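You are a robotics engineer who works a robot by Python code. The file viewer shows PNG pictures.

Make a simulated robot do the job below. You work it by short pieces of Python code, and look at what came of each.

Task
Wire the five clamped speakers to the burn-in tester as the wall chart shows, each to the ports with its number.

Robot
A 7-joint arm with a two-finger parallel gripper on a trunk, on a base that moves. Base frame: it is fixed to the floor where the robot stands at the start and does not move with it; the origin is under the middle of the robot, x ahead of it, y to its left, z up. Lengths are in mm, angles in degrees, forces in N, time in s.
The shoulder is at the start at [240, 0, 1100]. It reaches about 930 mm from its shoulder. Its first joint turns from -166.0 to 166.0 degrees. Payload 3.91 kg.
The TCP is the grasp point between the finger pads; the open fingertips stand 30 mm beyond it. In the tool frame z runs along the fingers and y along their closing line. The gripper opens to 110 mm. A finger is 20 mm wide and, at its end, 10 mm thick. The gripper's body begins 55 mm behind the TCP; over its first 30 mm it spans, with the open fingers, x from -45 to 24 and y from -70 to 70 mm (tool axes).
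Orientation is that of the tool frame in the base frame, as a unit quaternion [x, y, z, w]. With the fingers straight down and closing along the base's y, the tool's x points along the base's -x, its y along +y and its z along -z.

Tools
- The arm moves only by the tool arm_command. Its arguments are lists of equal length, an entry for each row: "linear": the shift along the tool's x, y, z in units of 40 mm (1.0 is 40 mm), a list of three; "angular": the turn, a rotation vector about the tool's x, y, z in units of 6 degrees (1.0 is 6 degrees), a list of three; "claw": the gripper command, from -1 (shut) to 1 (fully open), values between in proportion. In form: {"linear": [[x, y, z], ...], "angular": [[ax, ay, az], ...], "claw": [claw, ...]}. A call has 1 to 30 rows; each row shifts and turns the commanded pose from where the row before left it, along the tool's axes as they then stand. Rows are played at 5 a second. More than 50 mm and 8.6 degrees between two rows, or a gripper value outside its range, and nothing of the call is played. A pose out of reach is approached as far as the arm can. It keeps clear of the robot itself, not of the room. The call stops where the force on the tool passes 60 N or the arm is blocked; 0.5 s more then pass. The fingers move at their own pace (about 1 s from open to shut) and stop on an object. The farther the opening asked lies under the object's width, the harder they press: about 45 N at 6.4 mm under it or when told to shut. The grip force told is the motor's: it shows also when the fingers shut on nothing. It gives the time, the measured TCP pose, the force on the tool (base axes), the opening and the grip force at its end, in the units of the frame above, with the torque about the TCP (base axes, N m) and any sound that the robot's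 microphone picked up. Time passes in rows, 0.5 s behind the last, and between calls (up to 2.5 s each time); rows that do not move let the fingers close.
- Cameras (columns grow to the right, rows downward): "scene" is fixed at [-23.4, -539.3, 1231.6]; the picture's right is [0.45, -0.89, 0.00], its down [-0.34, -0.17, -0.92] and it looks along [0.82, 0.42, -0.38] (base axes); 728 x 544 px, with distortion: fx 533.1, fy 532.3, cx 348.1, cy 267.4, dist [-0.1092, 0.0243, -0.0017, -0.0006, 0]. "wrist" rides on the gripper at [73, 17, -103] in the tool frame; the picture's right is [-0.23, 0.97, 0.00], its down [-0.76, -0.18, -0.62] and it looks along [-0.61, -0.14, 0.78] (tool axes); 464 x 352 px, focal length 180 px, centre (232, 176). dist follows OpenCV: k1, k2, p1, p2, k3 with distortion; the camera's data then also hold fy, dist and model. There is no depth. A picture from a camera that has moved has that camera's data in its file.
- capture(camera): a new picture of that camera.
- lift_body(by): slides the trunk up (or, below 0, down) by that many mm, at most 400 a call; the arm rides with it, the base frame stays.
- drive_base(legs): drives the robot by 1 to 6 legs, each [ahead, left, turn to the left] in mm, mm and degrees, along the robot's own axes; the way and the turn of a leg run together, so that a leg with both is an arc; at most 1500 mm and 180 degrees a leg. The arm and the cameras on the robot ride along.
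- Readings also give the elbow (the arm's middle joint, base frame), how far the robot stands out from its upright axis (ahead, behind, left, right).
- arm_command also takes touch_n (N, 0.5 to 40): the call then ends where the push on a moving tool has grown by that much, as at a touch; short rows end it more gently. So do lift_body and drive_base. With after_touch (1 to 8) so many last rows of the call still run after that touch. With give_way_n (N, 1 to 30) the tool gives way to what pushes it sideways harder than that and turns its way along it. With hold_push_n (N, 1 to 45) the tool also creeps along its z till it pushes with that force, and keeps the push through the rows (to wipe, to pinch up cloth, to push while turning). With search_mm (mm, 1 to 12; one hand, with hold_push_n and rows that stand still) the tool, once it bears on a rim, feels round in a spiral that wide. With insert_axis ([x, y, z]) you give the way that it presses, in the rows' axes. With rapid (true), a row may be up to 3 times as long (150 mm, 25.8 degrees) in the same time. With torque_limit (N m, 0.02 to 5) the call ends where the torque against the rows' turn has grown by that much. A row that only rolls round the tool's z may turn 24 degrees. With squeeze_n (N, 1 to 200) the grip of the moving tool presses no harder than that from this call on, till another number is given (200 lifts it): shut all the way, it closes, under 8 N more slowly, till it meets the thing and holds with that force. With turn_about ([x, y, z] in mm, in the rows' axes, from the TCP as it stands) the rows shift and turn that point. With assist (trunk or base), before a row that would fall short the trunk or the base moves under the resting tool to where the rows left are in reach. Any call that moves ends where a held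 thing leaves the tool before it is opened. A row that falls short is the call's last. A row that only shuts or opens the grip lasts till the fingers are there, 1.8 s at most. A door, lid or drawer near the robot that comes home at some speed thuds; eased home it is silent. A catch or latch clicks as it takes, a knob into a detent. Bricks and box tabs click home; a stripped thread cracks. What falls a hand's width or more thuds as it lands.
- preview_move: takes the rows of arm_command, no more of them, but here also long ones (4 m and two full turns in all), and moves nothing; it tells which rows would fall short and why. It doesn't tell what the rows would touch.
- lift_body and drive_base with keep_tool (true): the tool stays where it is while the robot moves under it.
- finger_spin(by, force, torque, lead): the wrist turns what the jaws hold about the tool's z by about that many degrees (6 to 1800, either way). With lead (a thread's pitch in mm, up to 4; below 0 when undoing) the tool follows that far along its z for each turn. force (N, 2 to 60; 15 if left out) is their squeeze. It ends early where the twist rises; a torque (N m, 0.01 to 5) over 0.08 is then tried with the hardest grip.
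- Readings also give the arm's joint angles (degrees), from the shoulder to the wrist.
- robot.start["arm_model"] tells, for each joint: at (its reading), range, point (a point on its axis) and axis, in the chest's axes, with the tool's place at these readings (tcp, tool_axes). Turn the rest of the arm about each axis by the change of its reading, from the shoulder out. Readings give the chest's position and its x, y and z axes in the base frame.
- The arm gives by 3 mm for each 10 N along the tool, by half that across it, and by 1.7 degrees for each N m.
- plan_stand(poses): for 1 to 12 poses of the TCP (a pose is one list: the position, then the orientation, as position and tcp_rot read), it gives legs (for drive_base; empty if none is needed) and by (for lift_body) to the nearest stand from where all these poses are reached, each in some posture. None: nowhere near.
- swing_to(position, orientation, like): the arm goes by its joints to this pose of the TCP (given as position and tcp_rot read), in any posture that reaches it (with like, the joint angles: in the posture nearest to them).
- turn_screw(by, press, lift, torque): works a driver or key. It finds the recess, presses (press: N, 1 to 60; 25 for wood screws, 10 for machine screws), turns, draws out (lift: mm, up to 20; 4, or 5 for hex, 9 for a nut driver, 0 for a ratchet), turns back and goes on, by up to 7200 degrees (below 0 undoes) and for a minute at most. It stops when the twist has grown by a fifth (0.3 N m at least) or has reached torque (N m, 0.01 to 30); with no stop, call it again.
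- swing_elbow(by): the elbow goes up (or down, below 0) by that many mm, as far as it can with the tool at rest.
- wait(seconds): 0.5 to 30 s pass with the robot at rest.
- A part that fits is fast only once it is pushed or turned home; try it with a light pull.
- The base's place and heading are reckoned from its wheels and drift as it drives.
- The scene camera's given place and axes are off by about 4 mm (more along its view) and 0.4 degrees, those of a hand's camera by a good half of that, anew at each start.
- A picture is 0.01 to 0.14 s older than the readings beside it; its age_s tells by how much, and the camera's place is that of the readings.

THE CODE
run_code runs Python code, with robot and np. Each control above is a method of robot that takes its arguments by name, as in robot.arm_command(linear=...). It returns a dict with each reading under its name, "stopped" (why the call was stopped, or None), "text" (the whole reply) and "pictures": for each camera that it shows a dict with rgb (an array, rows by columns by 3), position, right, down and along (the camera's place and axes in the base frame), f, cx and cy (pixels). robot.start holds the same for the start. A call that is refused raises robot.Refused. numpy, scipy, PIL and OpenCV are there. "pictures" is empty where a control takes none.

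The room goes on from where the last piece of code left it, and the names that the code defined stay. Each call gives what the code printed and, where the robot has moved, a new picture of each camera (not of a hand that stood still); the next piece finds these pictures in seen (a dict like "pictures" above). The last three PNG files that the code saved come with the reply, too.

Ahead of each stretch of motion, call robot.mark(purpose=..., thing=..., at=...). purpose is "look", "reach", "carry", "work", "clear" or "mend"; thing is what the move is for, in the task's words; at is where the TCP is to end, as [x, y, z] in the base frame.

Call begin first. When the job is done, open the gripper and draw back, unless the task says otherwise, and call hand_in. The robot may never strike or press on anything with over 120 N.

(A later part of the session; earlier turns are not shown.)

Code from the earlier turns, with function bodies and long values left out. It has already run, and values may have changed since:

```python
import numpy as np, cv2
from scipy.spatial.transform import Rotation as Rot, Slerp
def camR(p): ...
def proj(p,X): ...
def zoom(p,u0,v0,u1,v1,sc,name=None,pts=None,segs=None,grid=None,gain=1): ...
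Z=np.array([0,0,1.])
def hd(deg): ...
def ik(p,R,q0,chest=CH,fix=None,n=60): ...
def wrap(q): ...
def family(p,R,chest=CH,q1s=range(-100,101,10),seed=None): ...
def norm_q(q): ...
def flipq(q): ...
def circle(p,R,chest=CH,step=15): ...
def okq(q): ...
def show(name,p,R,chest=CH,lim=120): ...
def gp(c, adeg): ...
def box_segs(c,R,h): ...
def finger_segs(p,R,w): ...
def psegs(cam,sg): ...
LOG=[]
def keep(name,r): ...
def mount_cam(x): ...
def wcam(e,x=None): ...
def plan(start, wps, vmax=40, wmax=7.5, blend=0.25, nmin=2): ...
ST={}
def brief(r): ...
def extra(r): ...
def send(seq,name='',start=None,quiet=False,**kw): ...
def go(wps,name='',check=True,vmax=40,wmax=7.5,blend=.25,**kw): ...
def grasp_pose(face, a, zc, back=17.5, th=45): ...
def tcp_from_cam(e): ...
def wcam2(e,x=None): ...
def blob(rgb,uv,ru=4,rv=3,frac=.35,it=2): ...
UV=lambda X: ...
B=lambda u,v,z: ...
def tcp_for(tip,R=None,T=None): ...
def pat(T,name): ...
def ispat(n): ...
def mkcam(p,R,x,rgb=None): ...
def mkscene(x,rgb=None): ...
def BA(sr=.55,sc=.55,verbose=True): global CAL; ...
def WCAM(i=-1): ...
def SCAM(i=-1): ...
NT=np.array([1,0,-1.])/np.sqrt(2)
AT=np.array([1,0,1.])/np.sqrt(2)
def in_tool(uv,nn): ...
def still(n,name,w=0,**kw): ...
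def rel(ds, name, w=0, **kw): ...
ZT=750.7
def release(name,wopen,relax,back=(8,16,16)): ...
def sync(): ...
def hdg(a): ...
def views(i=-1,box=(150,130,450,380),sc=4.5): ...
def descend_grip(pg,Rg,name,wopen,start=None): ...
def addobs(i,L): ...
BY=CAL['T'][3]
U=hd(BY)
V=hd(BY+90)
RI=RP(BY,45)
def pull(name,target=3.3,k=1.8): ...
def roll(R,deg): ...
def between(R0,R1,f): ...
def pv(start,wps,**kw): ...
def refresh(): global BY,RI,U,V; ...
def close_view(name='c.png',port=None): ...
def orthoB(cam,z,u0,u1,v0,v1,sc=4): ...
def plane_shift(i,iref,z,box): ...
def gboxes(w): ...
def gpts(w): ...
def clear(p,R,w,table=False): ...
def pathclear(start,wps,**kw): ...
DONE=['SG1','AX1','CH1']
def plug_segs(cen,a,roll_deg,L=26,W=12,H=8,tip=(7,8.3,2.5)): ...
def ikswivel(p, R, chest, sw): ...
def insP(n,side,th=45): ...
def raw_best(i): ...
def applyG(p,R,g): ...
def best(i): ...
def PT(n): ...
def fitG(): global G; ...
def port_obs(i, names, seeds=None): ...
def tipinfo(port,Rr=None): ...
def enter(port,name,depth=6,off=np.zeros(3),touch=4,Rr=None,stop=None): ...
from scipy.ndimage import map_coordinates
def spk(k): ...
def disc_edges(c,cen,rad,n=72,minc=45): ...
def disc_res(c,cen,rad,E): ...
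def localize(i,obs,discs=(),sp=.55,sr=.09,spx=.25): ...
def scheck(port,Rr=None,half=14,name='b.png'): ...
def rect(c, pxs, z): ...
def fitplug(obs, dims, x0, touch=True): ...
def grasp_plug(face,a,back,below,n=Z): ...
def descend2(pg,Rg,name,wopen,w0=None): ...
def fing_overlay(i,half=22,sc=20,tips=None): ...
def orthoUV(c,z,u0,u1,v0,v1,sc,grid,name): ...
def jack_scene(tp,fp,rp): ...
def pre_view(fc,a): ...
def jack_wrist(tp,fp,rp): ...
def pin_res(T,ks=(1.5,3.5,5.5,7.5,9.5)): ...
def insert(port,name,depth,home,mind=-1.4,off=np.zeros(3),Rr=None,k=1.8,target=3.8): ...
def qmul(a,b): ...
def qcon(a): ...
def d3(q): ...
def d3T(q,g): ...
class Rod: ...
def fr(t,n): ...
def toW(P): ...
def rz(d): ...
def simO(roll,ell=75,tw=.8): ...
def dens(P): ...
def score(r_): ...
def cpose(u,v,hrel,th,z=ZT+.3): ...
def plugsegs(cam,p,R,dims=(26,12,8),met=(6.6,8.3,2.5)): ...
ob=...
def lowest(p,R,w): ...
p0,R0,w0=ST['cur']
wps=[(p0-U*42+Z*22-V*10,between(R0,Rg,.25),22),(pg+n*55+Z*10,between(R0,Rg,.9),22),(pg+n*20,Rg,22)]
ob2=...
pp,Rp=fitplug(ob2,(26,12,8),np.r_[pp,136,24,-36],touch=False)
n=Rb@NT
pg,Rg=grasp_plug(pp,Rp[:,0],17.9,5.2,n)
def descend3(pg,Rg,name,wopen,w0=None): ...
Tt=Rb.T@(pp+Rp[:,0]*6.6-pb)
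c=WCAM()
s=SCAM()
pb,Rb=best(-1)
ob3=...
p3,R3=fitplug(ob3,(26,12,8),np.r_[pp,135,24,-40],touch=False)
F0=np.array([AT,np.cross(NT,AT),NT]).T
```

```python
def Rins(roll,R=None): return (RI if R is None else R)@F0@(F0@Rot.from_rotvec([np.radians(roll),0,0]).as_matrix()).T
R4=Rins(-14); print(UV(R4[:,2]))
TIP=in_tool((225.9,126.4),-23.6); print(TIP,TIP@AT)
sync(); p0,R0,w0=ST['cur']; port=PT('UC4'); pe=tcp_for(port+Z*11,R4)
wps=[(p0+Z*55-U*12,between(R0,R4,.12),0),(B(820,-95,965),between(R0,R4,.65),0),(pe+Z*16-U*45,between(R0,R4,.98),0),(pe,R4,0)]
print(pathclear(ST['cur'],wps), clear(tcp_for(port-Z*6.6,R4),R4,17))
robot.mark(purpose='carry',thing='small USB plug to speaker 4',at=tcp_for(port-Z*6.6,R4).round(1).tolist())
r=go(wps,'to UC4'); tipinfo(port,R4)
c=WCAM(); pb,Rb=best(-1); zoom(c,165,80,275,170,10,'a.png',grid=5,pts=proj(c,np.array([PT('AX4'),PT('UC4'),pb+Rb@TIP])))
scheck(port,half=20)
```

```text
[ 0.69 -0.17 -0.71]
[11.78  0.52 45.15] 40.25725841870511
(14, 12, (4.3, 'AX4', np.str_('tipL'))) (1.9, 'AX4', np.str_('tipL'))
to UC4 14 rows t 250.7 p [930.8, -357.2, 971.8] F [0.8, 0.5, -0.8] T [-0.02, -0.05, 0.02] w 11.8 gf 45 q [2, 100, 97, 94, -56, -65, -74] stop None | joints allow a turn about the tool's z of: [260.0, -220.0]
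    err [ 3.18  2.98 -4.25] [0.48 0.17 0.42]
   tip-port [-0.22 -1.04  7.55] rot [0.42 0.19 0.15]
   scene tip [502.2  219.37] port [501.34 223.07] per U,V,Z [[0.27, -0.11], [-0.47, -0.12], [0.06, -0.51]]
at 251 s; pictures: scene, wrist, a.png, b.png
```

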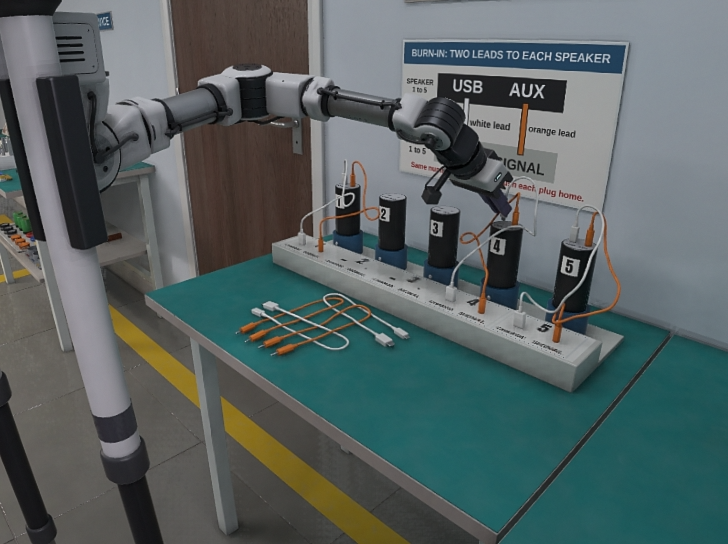

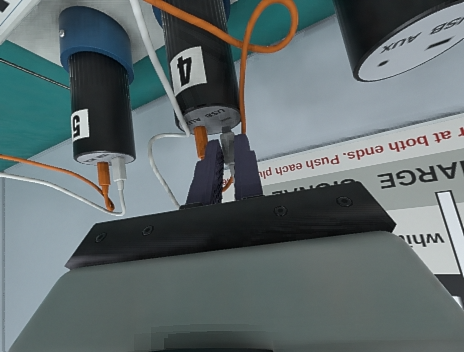

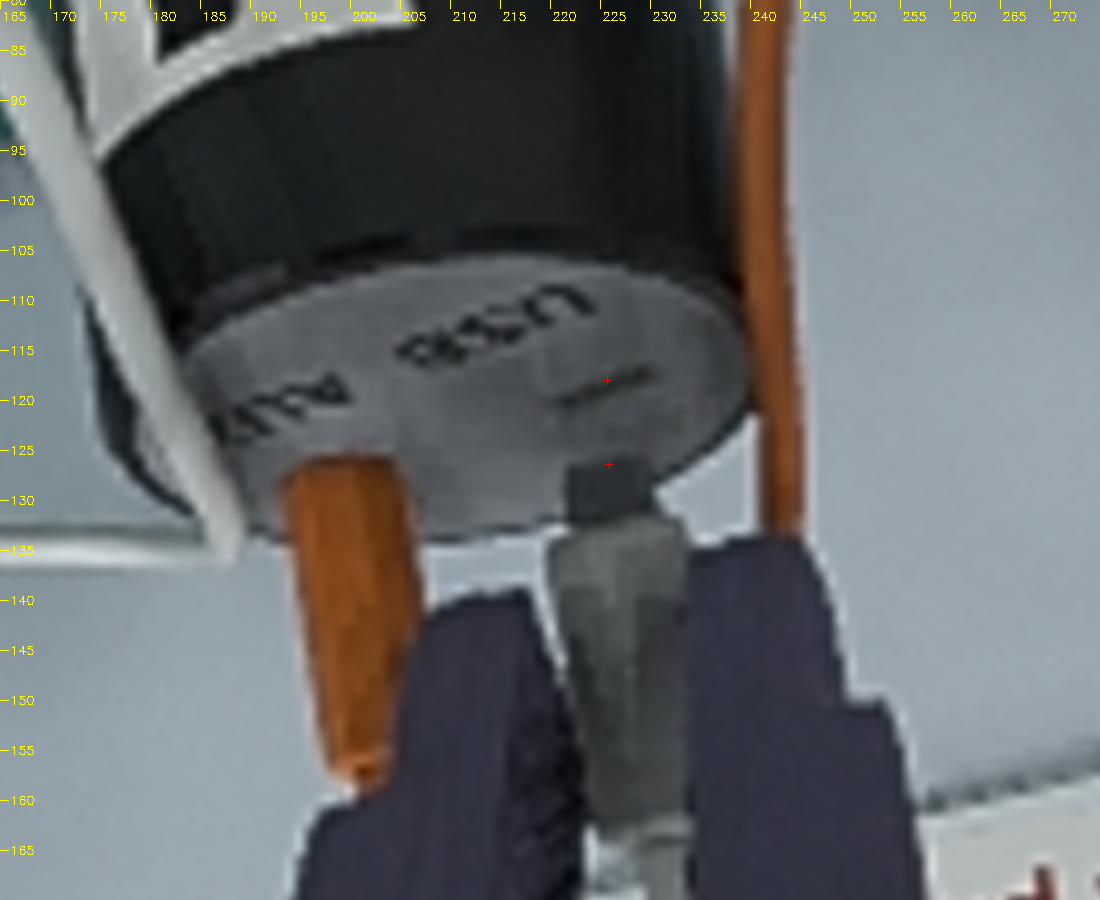

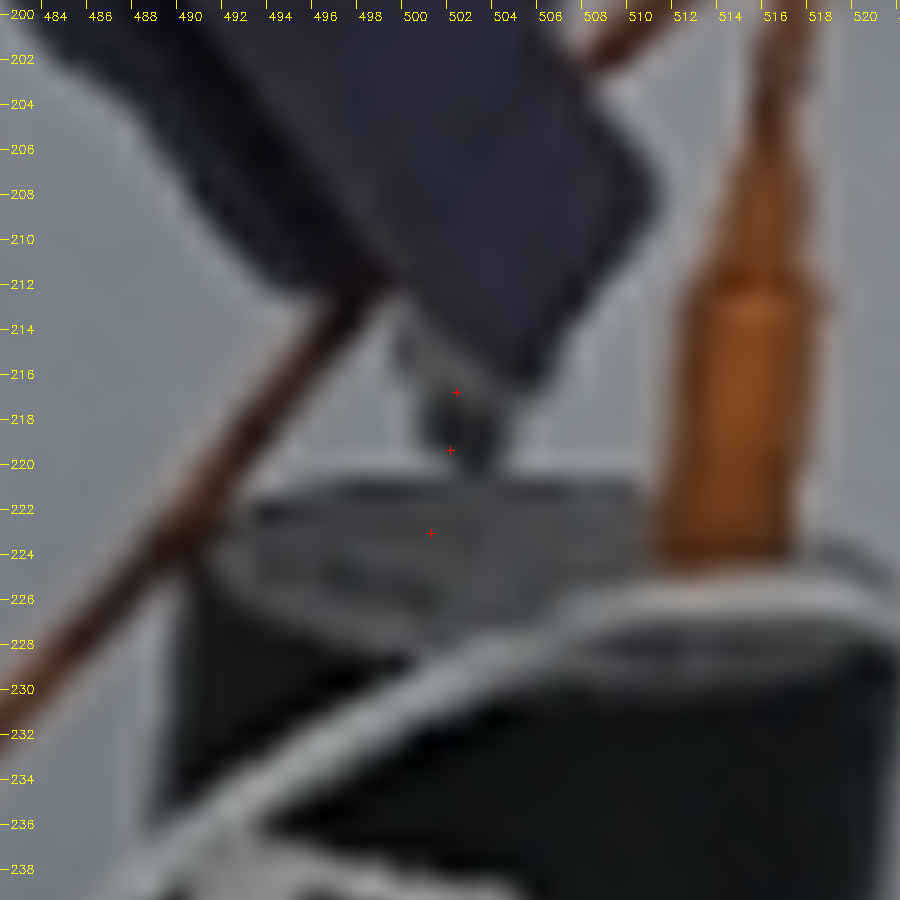

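```python
obs=port_obs(-1,['UC4','AX3','UC3'],[(225.3,118.7),None,None]); localize(-1,obs,discs=(4,3,5))
def met_res(T,ks=(2,3,4),hw=4.5):
    pb,Rb=best(-1); s=SCAM(); g=s['rgb'].astype(float).mean(2); out=[]
    for k in ks:
        q=proj(s,pb+Rb@(T-AT*k)); xs=np.arange(-hw,hw+.01,.25); f=map_coordinates(g,[np.full_like(xs,q[1]),q[0]+xs],order=1)
        bg=np.interp(xs,[-hw,hw],[f[:2].mean(),f[-2:].mean()]); w=np.clip(bg-f,0,None); w=np.clip(w,0,.75*w.max()); out.append((w@xs/w.sum(),(bg-f).max()))
    return np.array(out).T.round(2).tolist()
for n in(-22,-23,-24): 
    TIP=in_tool((225.75,125.9),n)-1.25*NT; print(n,met_res(TIP)); tipinfo(port)
TIP=in_tool((225.75,125.9),-23.3)-1.25*NT
pb,Rb=best(-1); t0=pb+Rb@TIP; t1=port+Z*6
seq=[(tcp_for(t0+(t1-t0)*f,between(Rb,RI,f)),between(Rb,RI,f),0) for f in(.3,.72,.94,1)]
robot.mark(purpose='work',thing='small USB plug into speaker 4',at=tcp_for(port-Z*6.6).round(1).tolist())
r=send(seq,'square UC4',start=(pb,Rb,0)); tipinfo(port)
obs=port_obs(-1,['UC4','AX3']); localize(-1,obs,discs=(4,3,5)); tipinfo(port); print(met_res(TIP))
c=WCAM(); pb,Rb=best(-1); zoom(c,205,110,250,145,20,'a.png',grid=2,pts=proj(c,np.array([port,pb+Rb@(TIP+1.25*NT)])),gain=1.7); scheck(port)
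```

```text
loc [ 0.37  0.62 -0.41] [-0.09  0.05  0.11] UC4(1.9,1.1) AX3(0.0,-0.4) UC3(-1.3,-1.0) {4: 24, 3: 29, 5: 28} cost 37.8
-22 [[0.98, 0.95, 1.03], [94.56, 89.99, 74.46]]
   tip-port [-0.16 -0.22  7.33] rot [  0.3    0.28 -13.74]
-23 [[0.59, 0.55, 0.7], [95.56, 95.16, 83.07]]
   tip-port [ 0.78 -0.58  6.91] rot [  0.3    0.28 -13.74]
-24 [[0.18, 0.15, 0.28], [96.79, 95.7, 88.86]]
   tip-port [ 1.71 -0.94  6.48] rot [  0.3    0.28 -13.74]
square UC4 4 rows t 251.8 p [930.2, -361.4, 972.9] F [0.4, -0.5, 0.0] T [-0.05, -0.02, -0.04] w 11.8 gf 45 q [7, 100, 98, 90, -55, -75, -86] stop None | joints allow a turn about the tool's z of: [270.0, -180.0]
    err [5.86 3.7  1.5 ] [-0.09 -0.01 -0.02]
   tip-port [ 1.6  -0.13  7.74] rot [-0.16  0.07 -0.36]
   loc [0.34 0.12 0.54] [0.01 0.01 0.21] UC4(-0.7,-0.2) AX3(-0.3,-0.2) {4: 22, 3: 41, 5: 31} cost 11.1
   tip-port [1.93 0.08 8.27] rot [-0.15  0.07 -0.15]
[[0.43, 0.42, 0.56], [93.47, 95.98, 89.47]]
   scene tip [502.3  218.63] port [501.34 223.07] per U,V,Z [[0.27, -0.11], [-0.47, -0.12], [0.06, -0.51]]
at 252 s; pictures: scene, wrist, a.png, b.png
```

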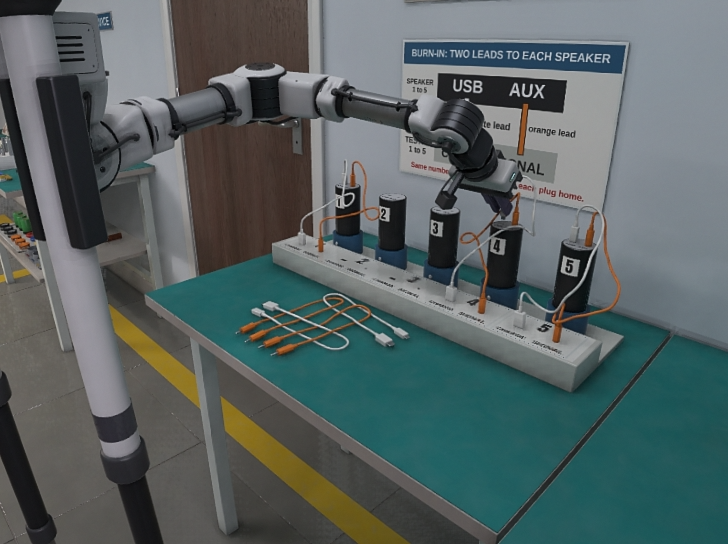

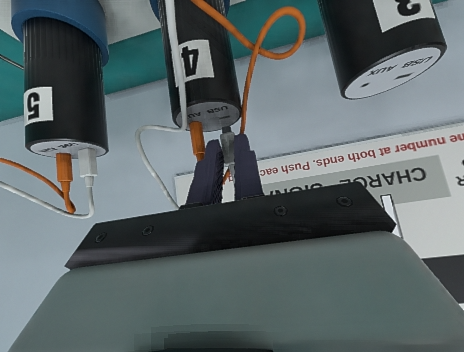

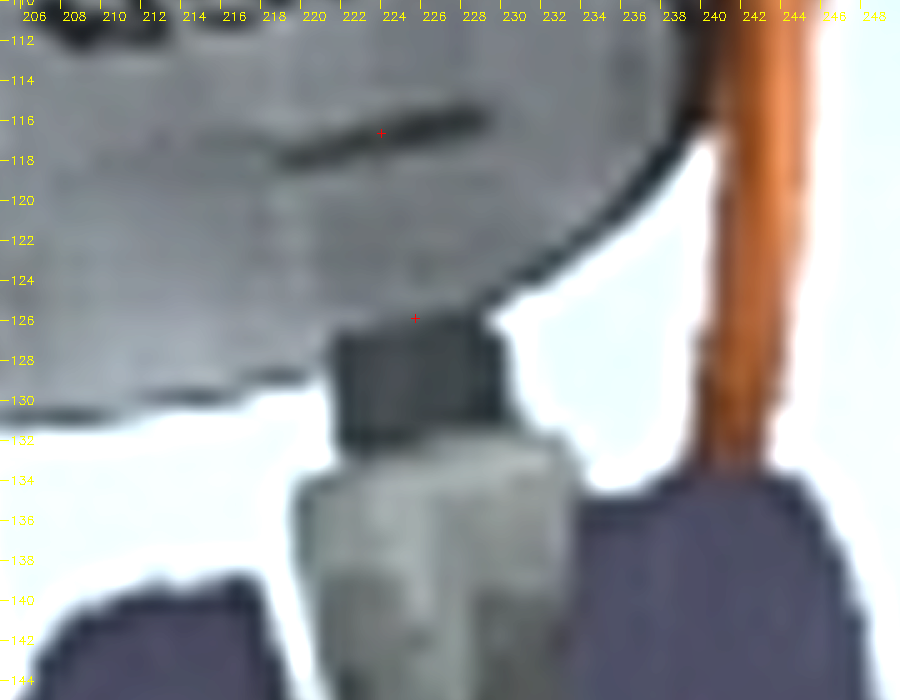

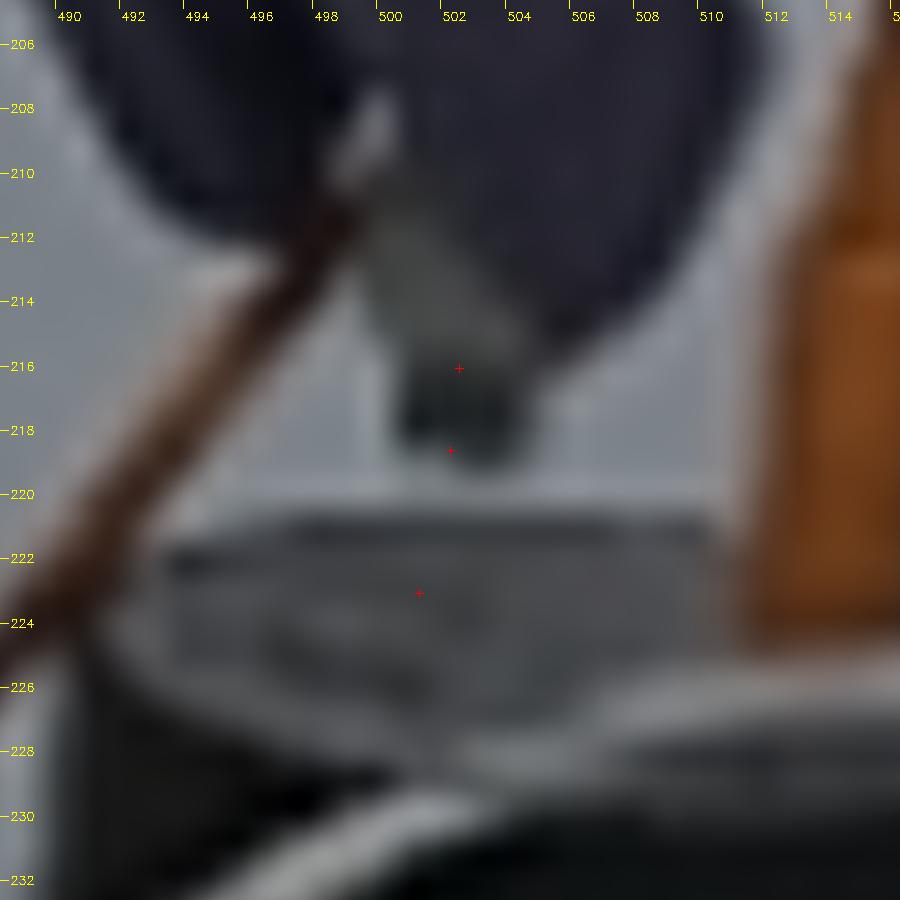

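```python
localize(-1,[('UC4',np.array([224.2,116.9]))],discs=(4,),spx=.12); TIP=in_tool((225.75,125.9),-24.2)-1.25*NT; tipinfo(port); print(met_res(TIP))
d=enter(port,'enter UC4',6,touch=5)
zoom(WCAM(),205,110,250,145,20,'a.png',grid=2,gain=1.8)
```

```text
loc [0.71 0.06 0.26] [-0.01  0.03  0.01] UC4(-0.0,-0.2) {4: 19} cost 7.3
   tip-port [ 3.19 -0.2   7.62] rot [-0.17  0.09 -0.35]
[[-0.03, -0.04, 0.04], [92.1, 94.86, 94.05]]
enter UC4 9 rows t 254.3 p [926.8, -359.8, 965.1] F [-0.2, -0.8, 0.8] T [-0.02, -0.01, -0.03] w 11.8 gf 45 q [7, 99, 98, 90, -53, -76, -87] stop stopped in row 9: the force on the tool changed by as much as was asked; the commanded pose now lies on the row's line, as far along as the tool got | joints allow a turn about the tool's z of: [270.0, -180.0] | stopped in row 9: the force on the tool changed by as much as was asked; the commanded pose now lies on the row's line, as far along as the tool got
    err [3.27 4.9  5.32] [ 0.   -0.18  0.27]
   tip-port [-0.64  0.85 -0.94] rot [-0.08 -0.19  0.02]
at 254 s; pictures: scene, wrist, a.png
```

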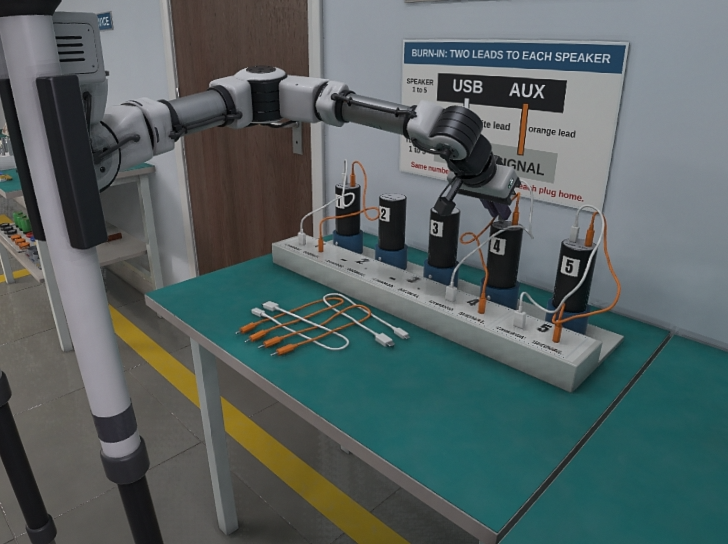

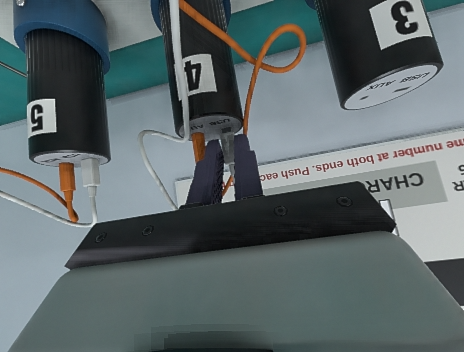

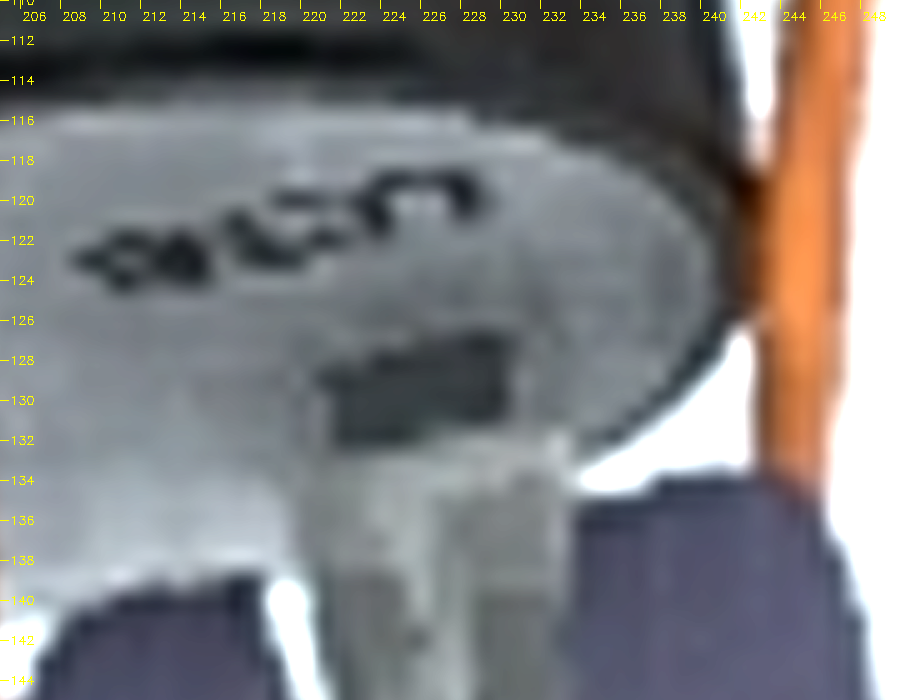

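```python
r=still(7,'push UC4',hold_push_n=18,insert_axis=AT.tolist()); d=tipinfo(port)
if 'snap' in r['text'] and d[2]<-4.5:
    r=pull('pull UC4',target=3.5,k=1.8); tipinfo(port)
zoom(WCAM(),195,110,250,155,18,'a.png',grid=2,gain=1.8)
```

```text
push UC4 t 255.9 p [925.9, -360.2, 957.7] F [1.0, 0.8, 18.0] T [-0.16, -0.45, -0.01] w 11.8 gf 45 q [7, 98, 99, 91, -51, -76, -88] stop None | mean force: [0.45, 0.55, 11.89] | joints allow a turn about the tool's z of: [270.0, -180.0] | heard: snap
   tip-port [-1.1  -0.17 -6.42] rot [-0.51 -1.46  0.01]
pull UC4 t 257.0 p [926.9, -359.3, 959.9] F [1.2, 1.3, -4.0] T [0.1, 0.0, 0.03] w 11.8 gf 45 q [7, 98, 98, 90, -53, -76, -87] stop None | mean force: [1.36, 0.35, -3.21] | joints allow a turn about the tool's z of: [270.0, -180.0]
   tip-port [-0.2   0.69 -6.17] rot [ 0.05 -0.12  0.08]
at 257 s; pictures: scene, wrist, a.png
```

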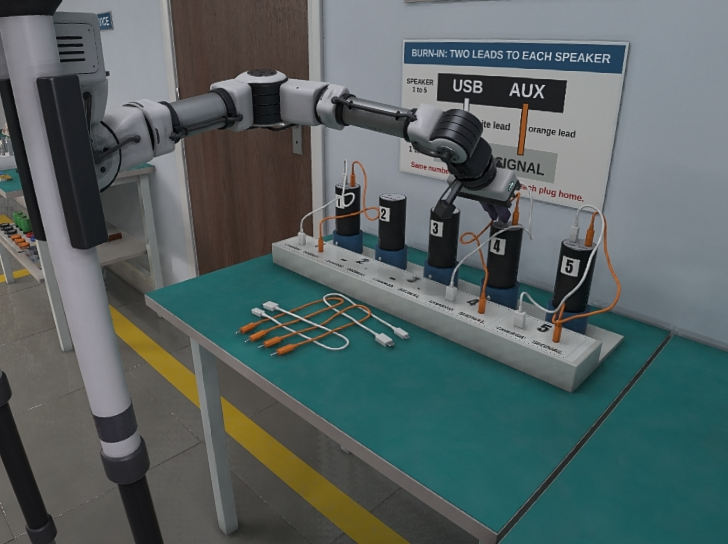

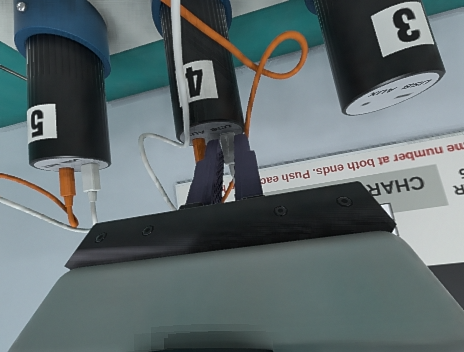

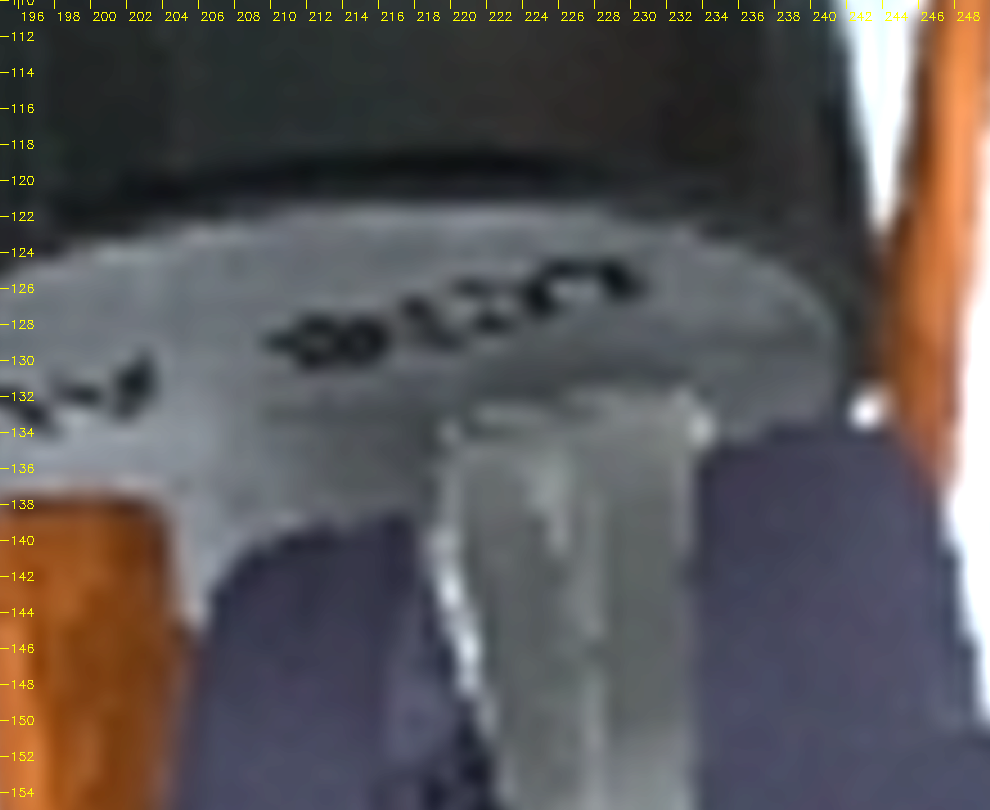

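```python
r=release('small USB plug in speaker 4',16.5,1.7,back=(8,18,22)); DONE.append('UC4')
XS=[B(u,v,ZT+3) for u,v in((708,215),(712,175),(716,133),(718,100),(670,218),(669,181),(670,143),(673,103),(800,205),(784,172),(780,142),(776,93),(822,143),(818,98))]
tab=[]
for j in range(len(LOG)):
    try: c=WCAM(j)
    except Exception as e: continue
    q=proj(c,np.array(XS)); d=np.array([(X-c['position'])@camR(c)[:,2] for X in XS])
    vis=(q[:,0]>6)&(q[:,0]<458)&(q[:,1]>6)&(q[:,1]<np.where(q[:,0]>370,230,180))&(d>0)
    if vis.sum(): tab.append((j,LOG[j].get('name'),''.join('x' if v else '.' for v in vis),int(d[vis].mean())))
for t_ in tab:
    if t_[3]<260: print(t_)
```

```text
release t 258.9 p [894.5, -345.8, 991.1] F [0.4, 0.3, -0.3] T [0.0, -0.01, -0.01] w 16.8 gf 0 q [5, 101, 95, 98, -55, -81, -89] stop None | joints allow a turn about the tool's z of: [270.0, -180.0]
(6, 'carryO1b', 'xxxx.x..xxxxxx', 220)
(12, 'release', '........x.....', 117)
(89, 'to O4b', '...x...x......', 145)
(90, 'grip O4b', '.......x......', 132)
(100, 'to W4a', '..........xxxx', 236)
(101, 'grip W4a', '.............x', 210)
(107, 'to W4c', '...x....xxxxxx', 215)
(108, 'grip W4c', '.........xxxxx', 202)
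at 259 s; pictures: scene, wrist
```

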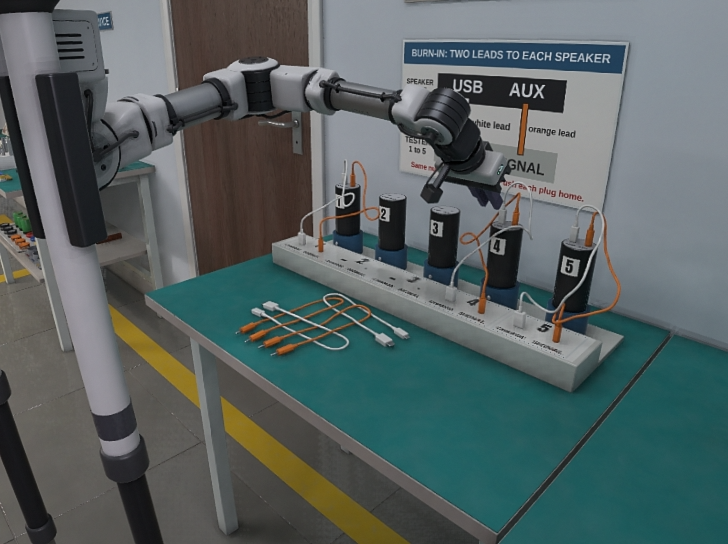

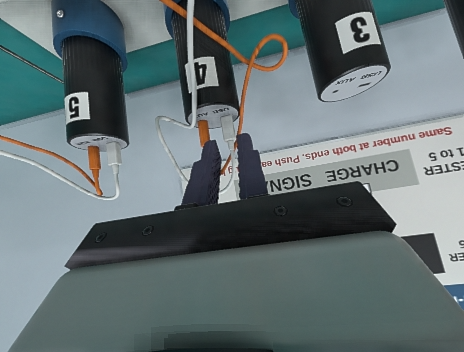

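```python
orthoUV(WCAM(6),ZT+4,580,850,-20,300,4,500,'a.png'); orthoUV(WCAM(107),ZT+4,690,850,-20,240,5,500,'c.png')
imgs=[robot.capture(camera='scene') for _ in range(6)]
im=np.mean([x['pictures']['scene']['rgb'].astype(float) for x in imgs],0).astype(np.uint8)
zoom(im,245,285,385,360,10,'b.png',grid=10,gain=1.3)
```

```text
at 259 s; pictures: a.png, c.png, b.png
```

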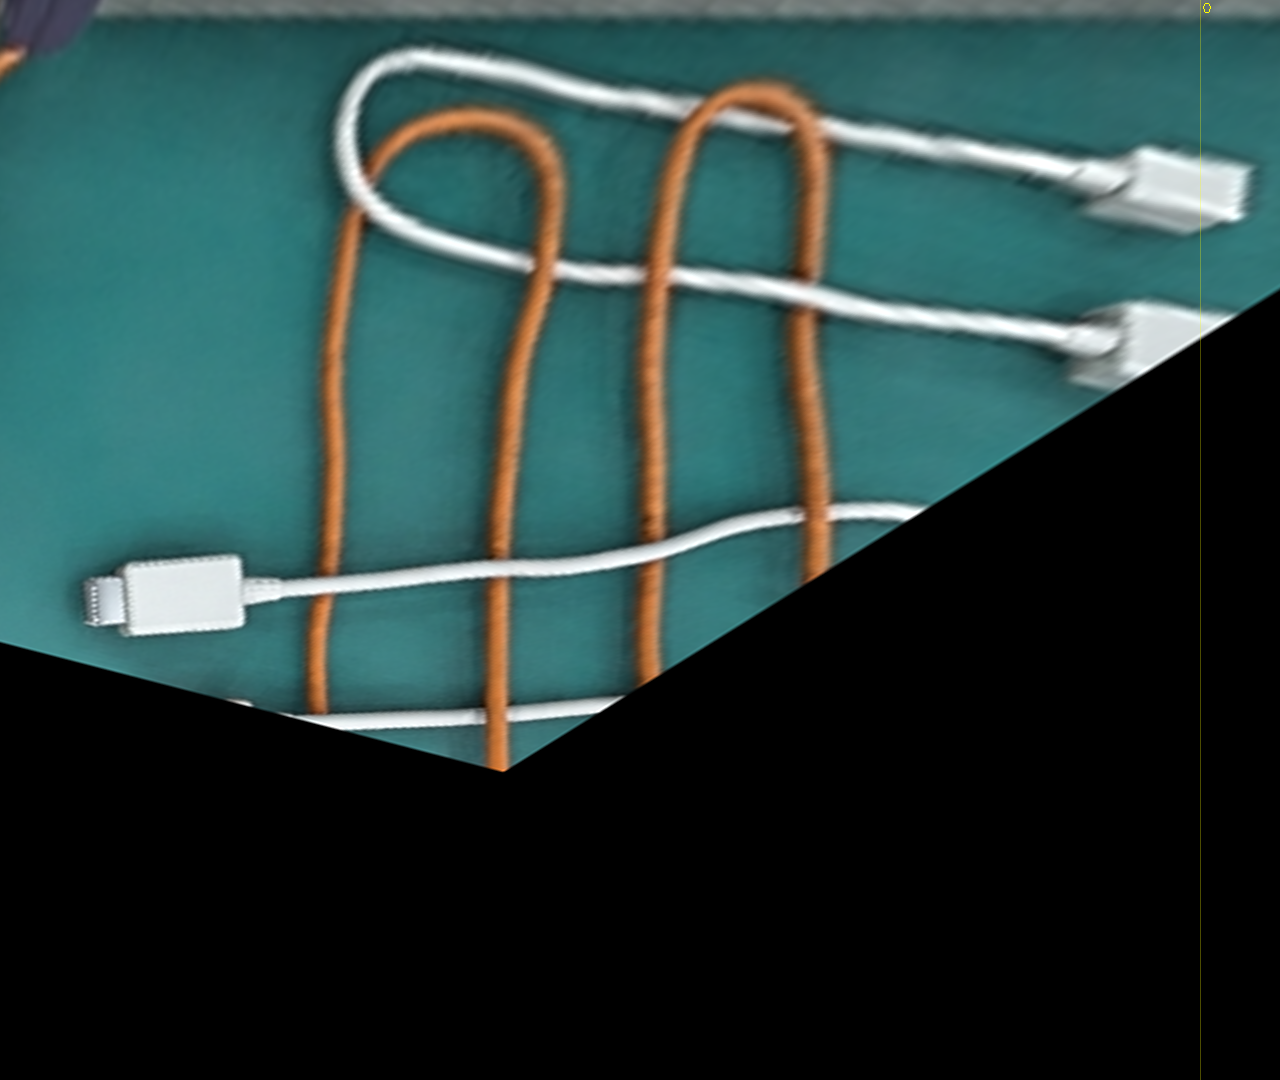

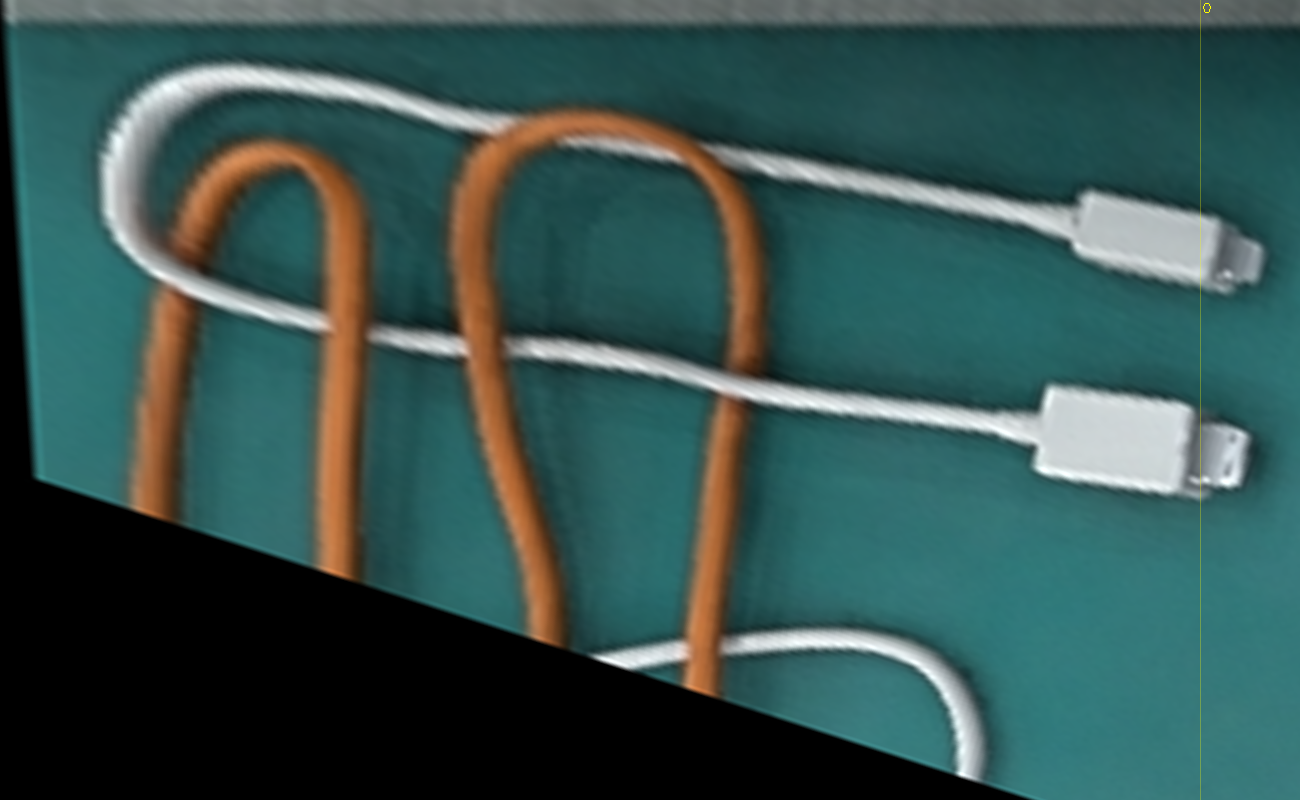

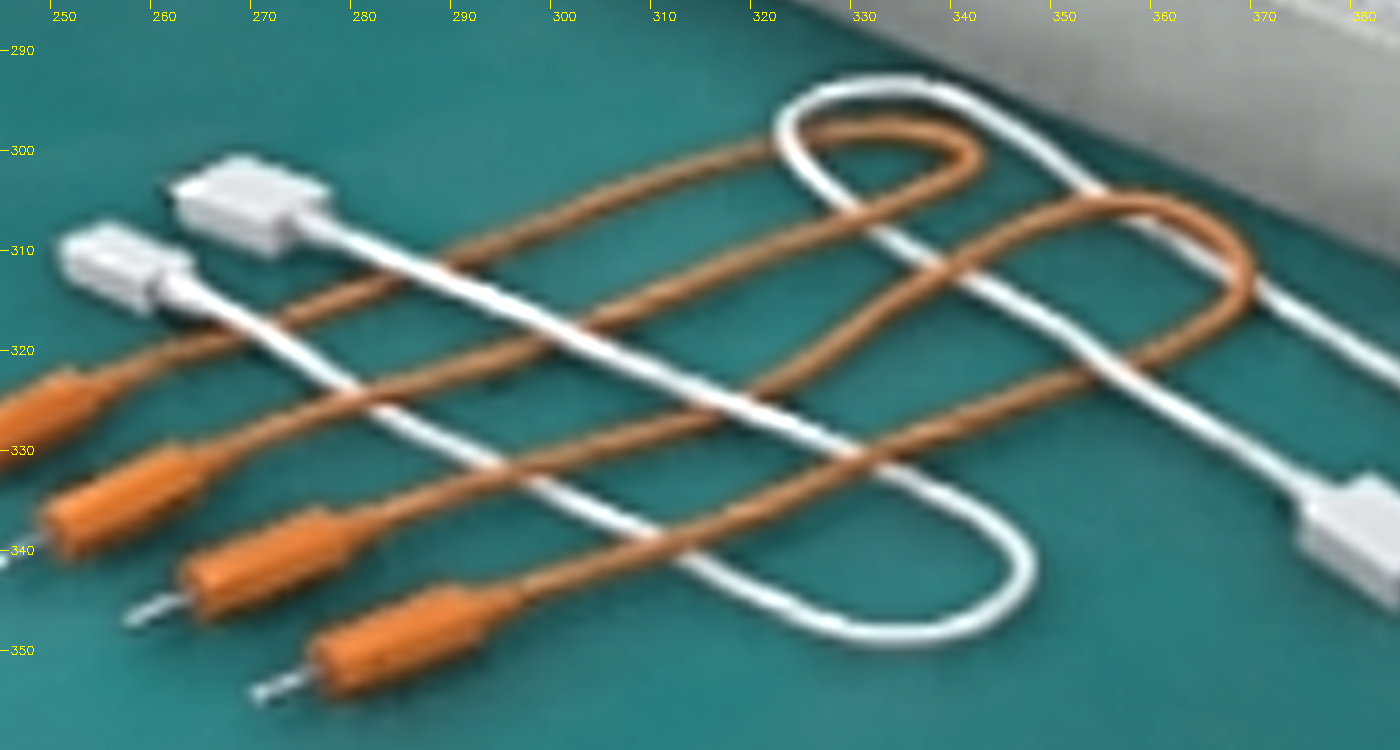

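```python
c6=WCAM(6); zoom(c6,0,0,464,200,3,'b.png',grid=20)
a=hd(BY+94); fc=B(700.2,269.5,ZT+8.5)
s=SCAM(); print(proj(s,np.array([fc,fc-a*26])))
fs,as_=rect(s,[(262,304.2),(268.8,300.6),(277.7,304),(271.3,307.3)],ZT+8.5); print(UV(fs),hdg(as_)-BY)
pg,Rg=grasp_pose((fc+fs)/2,a,ZT-.2,17.5); sync(); p0,R0,w0=ST['cur']
wps=[(p0-U*110+V*25-Z*5,between(R0,Rg,.2),20),(pg+Z*100+U*25-V*45,between(R0,Rg,.88),27),(pg+Z*22,Rg,27)]
print(pathclear(ST['cur'],wps),pv(ST['cur'],wps))
```

```text
[[266.38 301.98]
 [275.1  305.92]]
   rect face [747.28  31.5  759.2 ] hdg 81.2 len 24.4 wid 19.6 17.9
[697.62 270.16 759.2 ] 99.86505973940541
(19, 0, (42.9, 'UC4', np.str_('tipL'))) (19, 'every row is in reach')
at 259 s; pictures: scene, wrist, b.png
```

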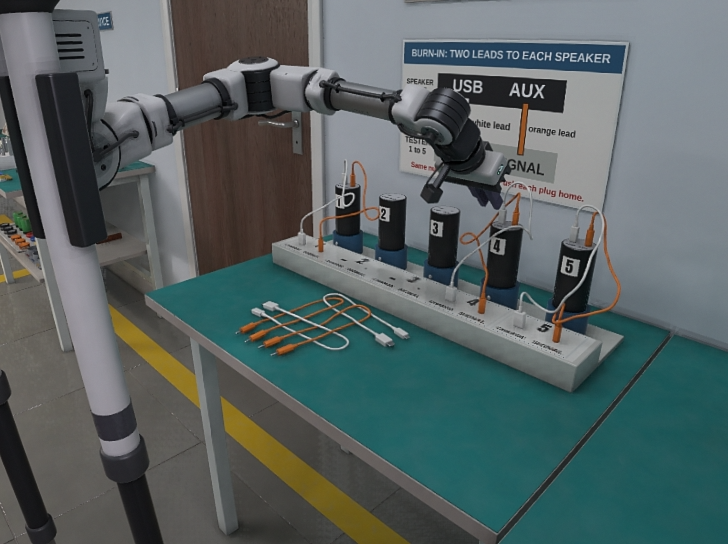

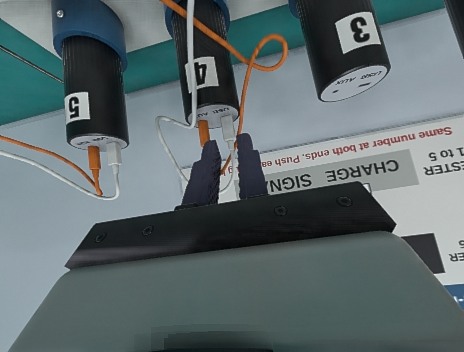

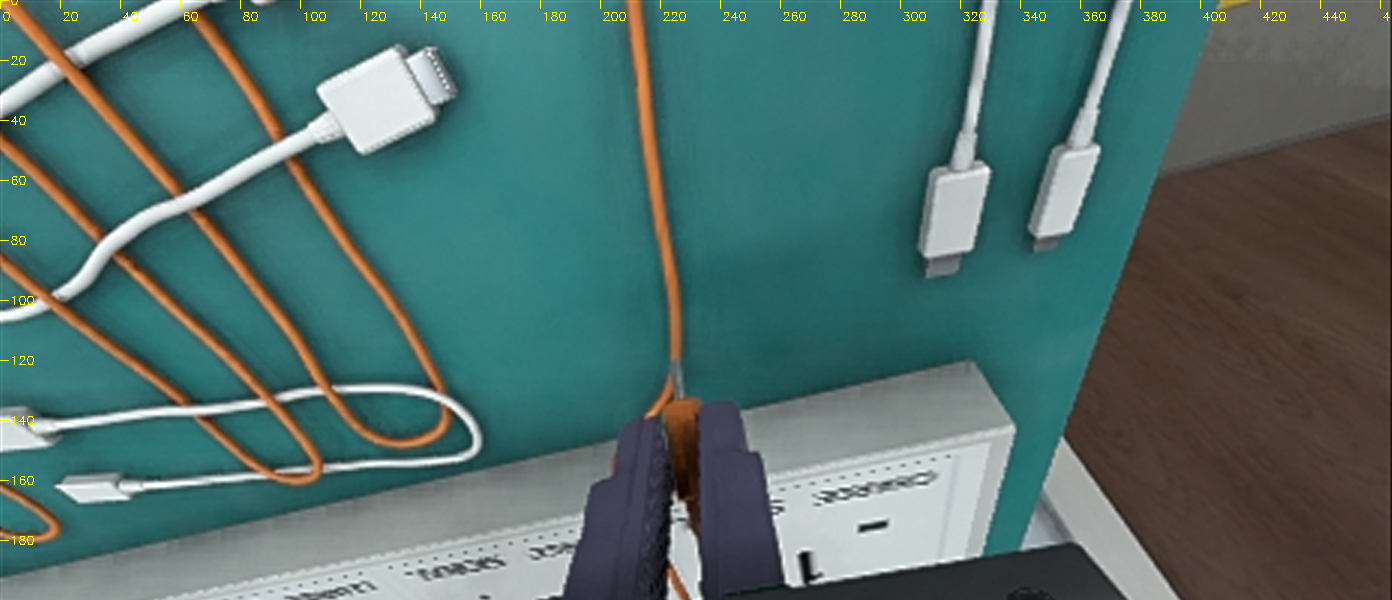

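```python
robot.mark(purpose='reach',thing='white lead for speaker 3, big USB plug',at=pg.round(1).tolist())
r=go(wps,'to W2a'); print(UV(np.array(r['elbow'])))
c=WCAM(); zoom(c,195,110,265,180,13,'a.png',grid=5,pts=proj(c,np.array([fc,fc-a*26])))
```

```text
to W2a 19 rows t 263.1 p [740.5, 1.5, 803.6] F [-0.2, 0.4, -0.3] T [0.03, 0.0, -0.03] w 26.6 gf 0 q [-9, 100, 122, 124, -87, -102, -9] stop None | joints allow a turn about the tool's z of: [180.0, -160.0]
    err [0.01 0.56 2.82] [-0.06 -0.02 -0.09]
[ 711.23  402.11 1143.3 ]
at 263 s; pictures: scene, wrist, a.png
```

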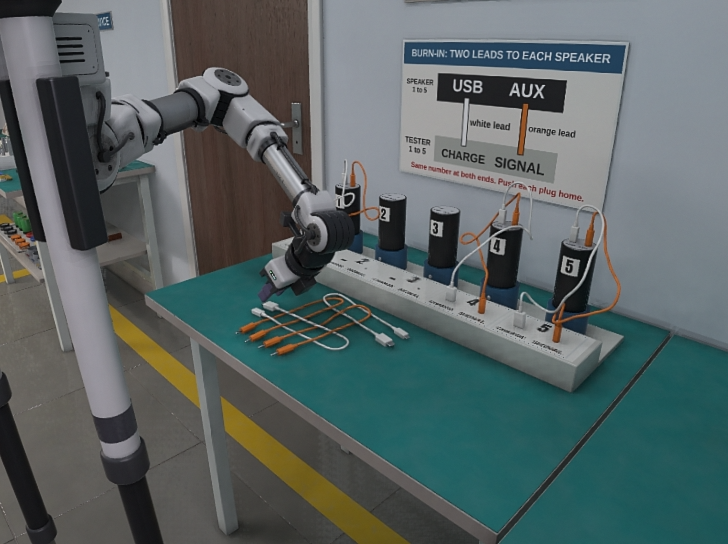

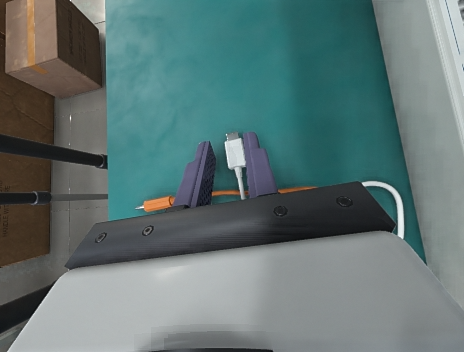

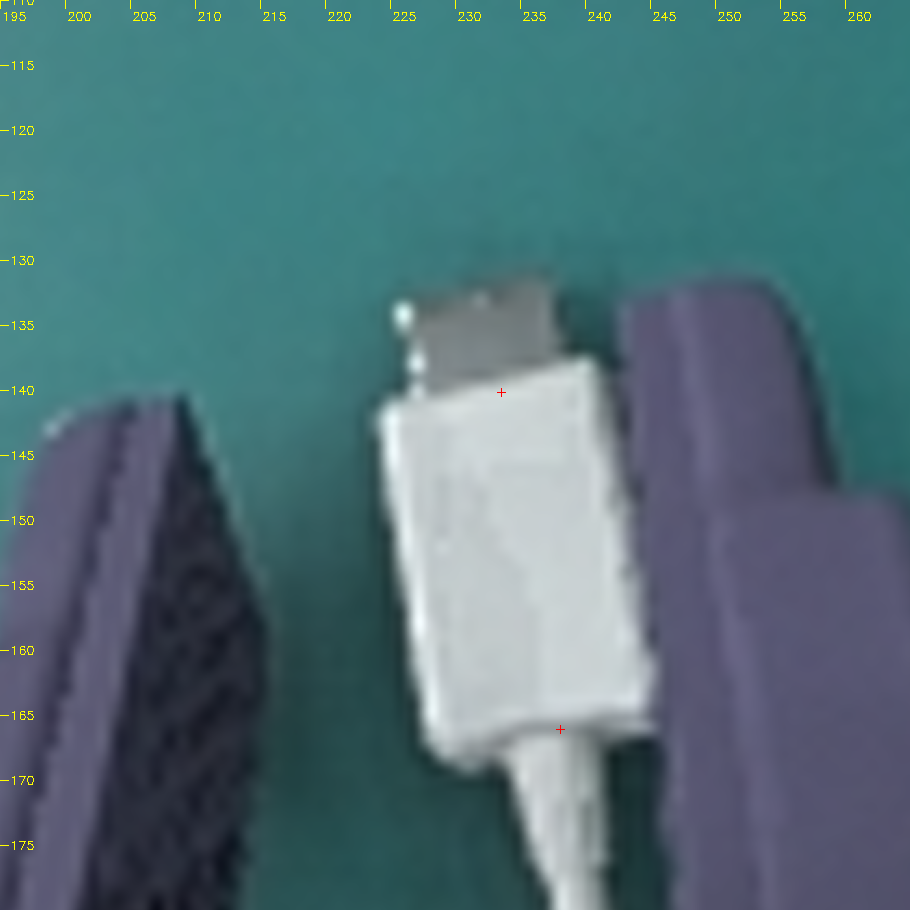

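```python
c=WCAM(); fc,a=rect(c,[(223.9,141.2),(241.1,137.2),(245.6,164.3),(227.8,167.4)],ZT+8.5)
pg,Rg=grasp_pose(fc,a,ZT-.3,17.7); print(pg-best(-1)[0])
assert np.linalg.norm((pg-best(-1)[0])[:2])<7
r=descend3(pg,Rg,'grip W2a',27); pb,Rb=best(-1); print('corner',(pb+Rb@np.array([-10,0,30]))[2]-ZT)
close_view('a.png')
```

```text
rect face [749.07  32.17 759.2 ] hdg 74.3 len 26.7 wid 17.3 17.4
[  2.38   1.78 -24.53]
grip W2a 7 rows t 265.3 p [743.8, 4.6, 778.6] F [0.2, -0.2, -0.2] T [0.02, -0.02, 0.0] w 16.8 gf 45 q [-8, 98, 125, 122, -84, -101, -9] stop None | mean force: [0.13, -0.14, -0.08] | joints allow a turn about the tool's z of: [180.0, -160.0]
    err [ 3.42  3.42 -0.08] [-0.07 -0.05  0.51]
corner -0.7254868501128158
at 265 s; pictures: scene, wrist, a.png
```

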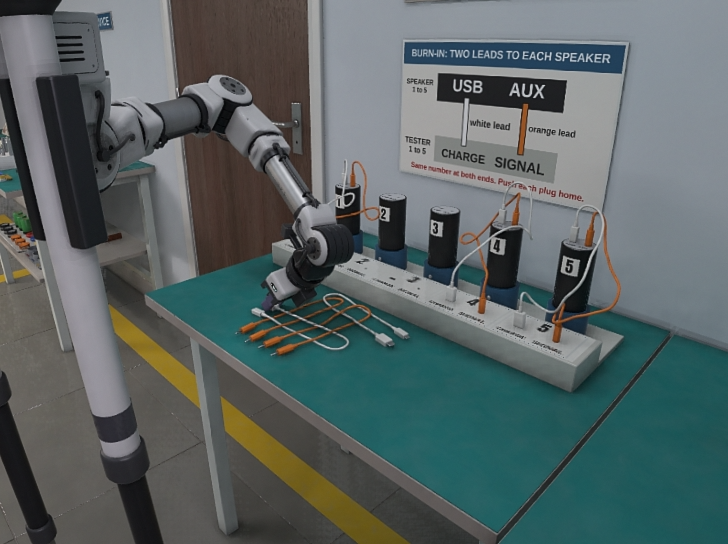

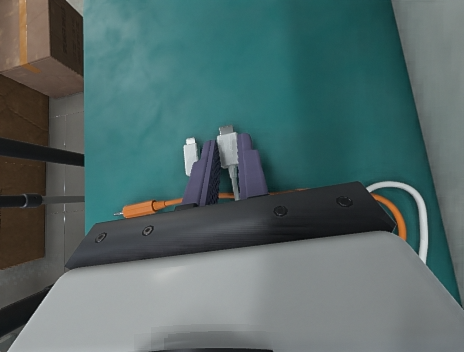

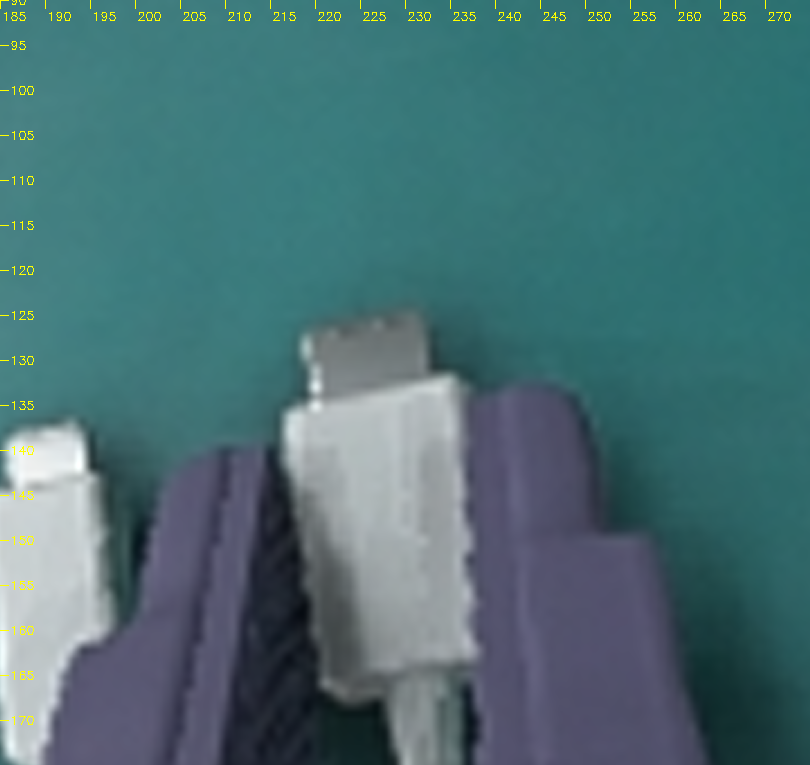

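```python
TIP=in_tool((225.15,125.25),-22.0)-2.25*NT
sync(); p0,R0,w0=ST['cur']; port=PT('CH3')
pe=p0+V*72+U*4+Z*16
robot.mark(purpose='carry',thing='big USB plug to CHARGE 3, first drawing its lead free',at=tcp_for(port-Z*9).round(1).tolist())
r=go([(p0+V*12+Z*9,R0,0),(pe,R0,0)],'free W2',vmax=16)
s=SCAM(); zoom(s,215,275,415,370,7,'b.png',grid=10,gain=1.2); orthoUV(s,ZT+4,570,860,-30,360,3,50,'a.png')
```

```text
free W2 8 rows t 267.2 p [770.6, 71.6, 794.3] F [0.2, 0.2, -0.5] T [-0.01, 0.0, 0.02] w 16.8 gf 44 q [-18, 104, 127, 127, -80, -97, -2] stop None | joints allow a turn about the tool's z of: [170.0, -170.0]
    err [1.88 4.   0.04] [-0.04  0.04  0.27]
at 267 s; pictures: scene, wrist, b.png, a.png
```

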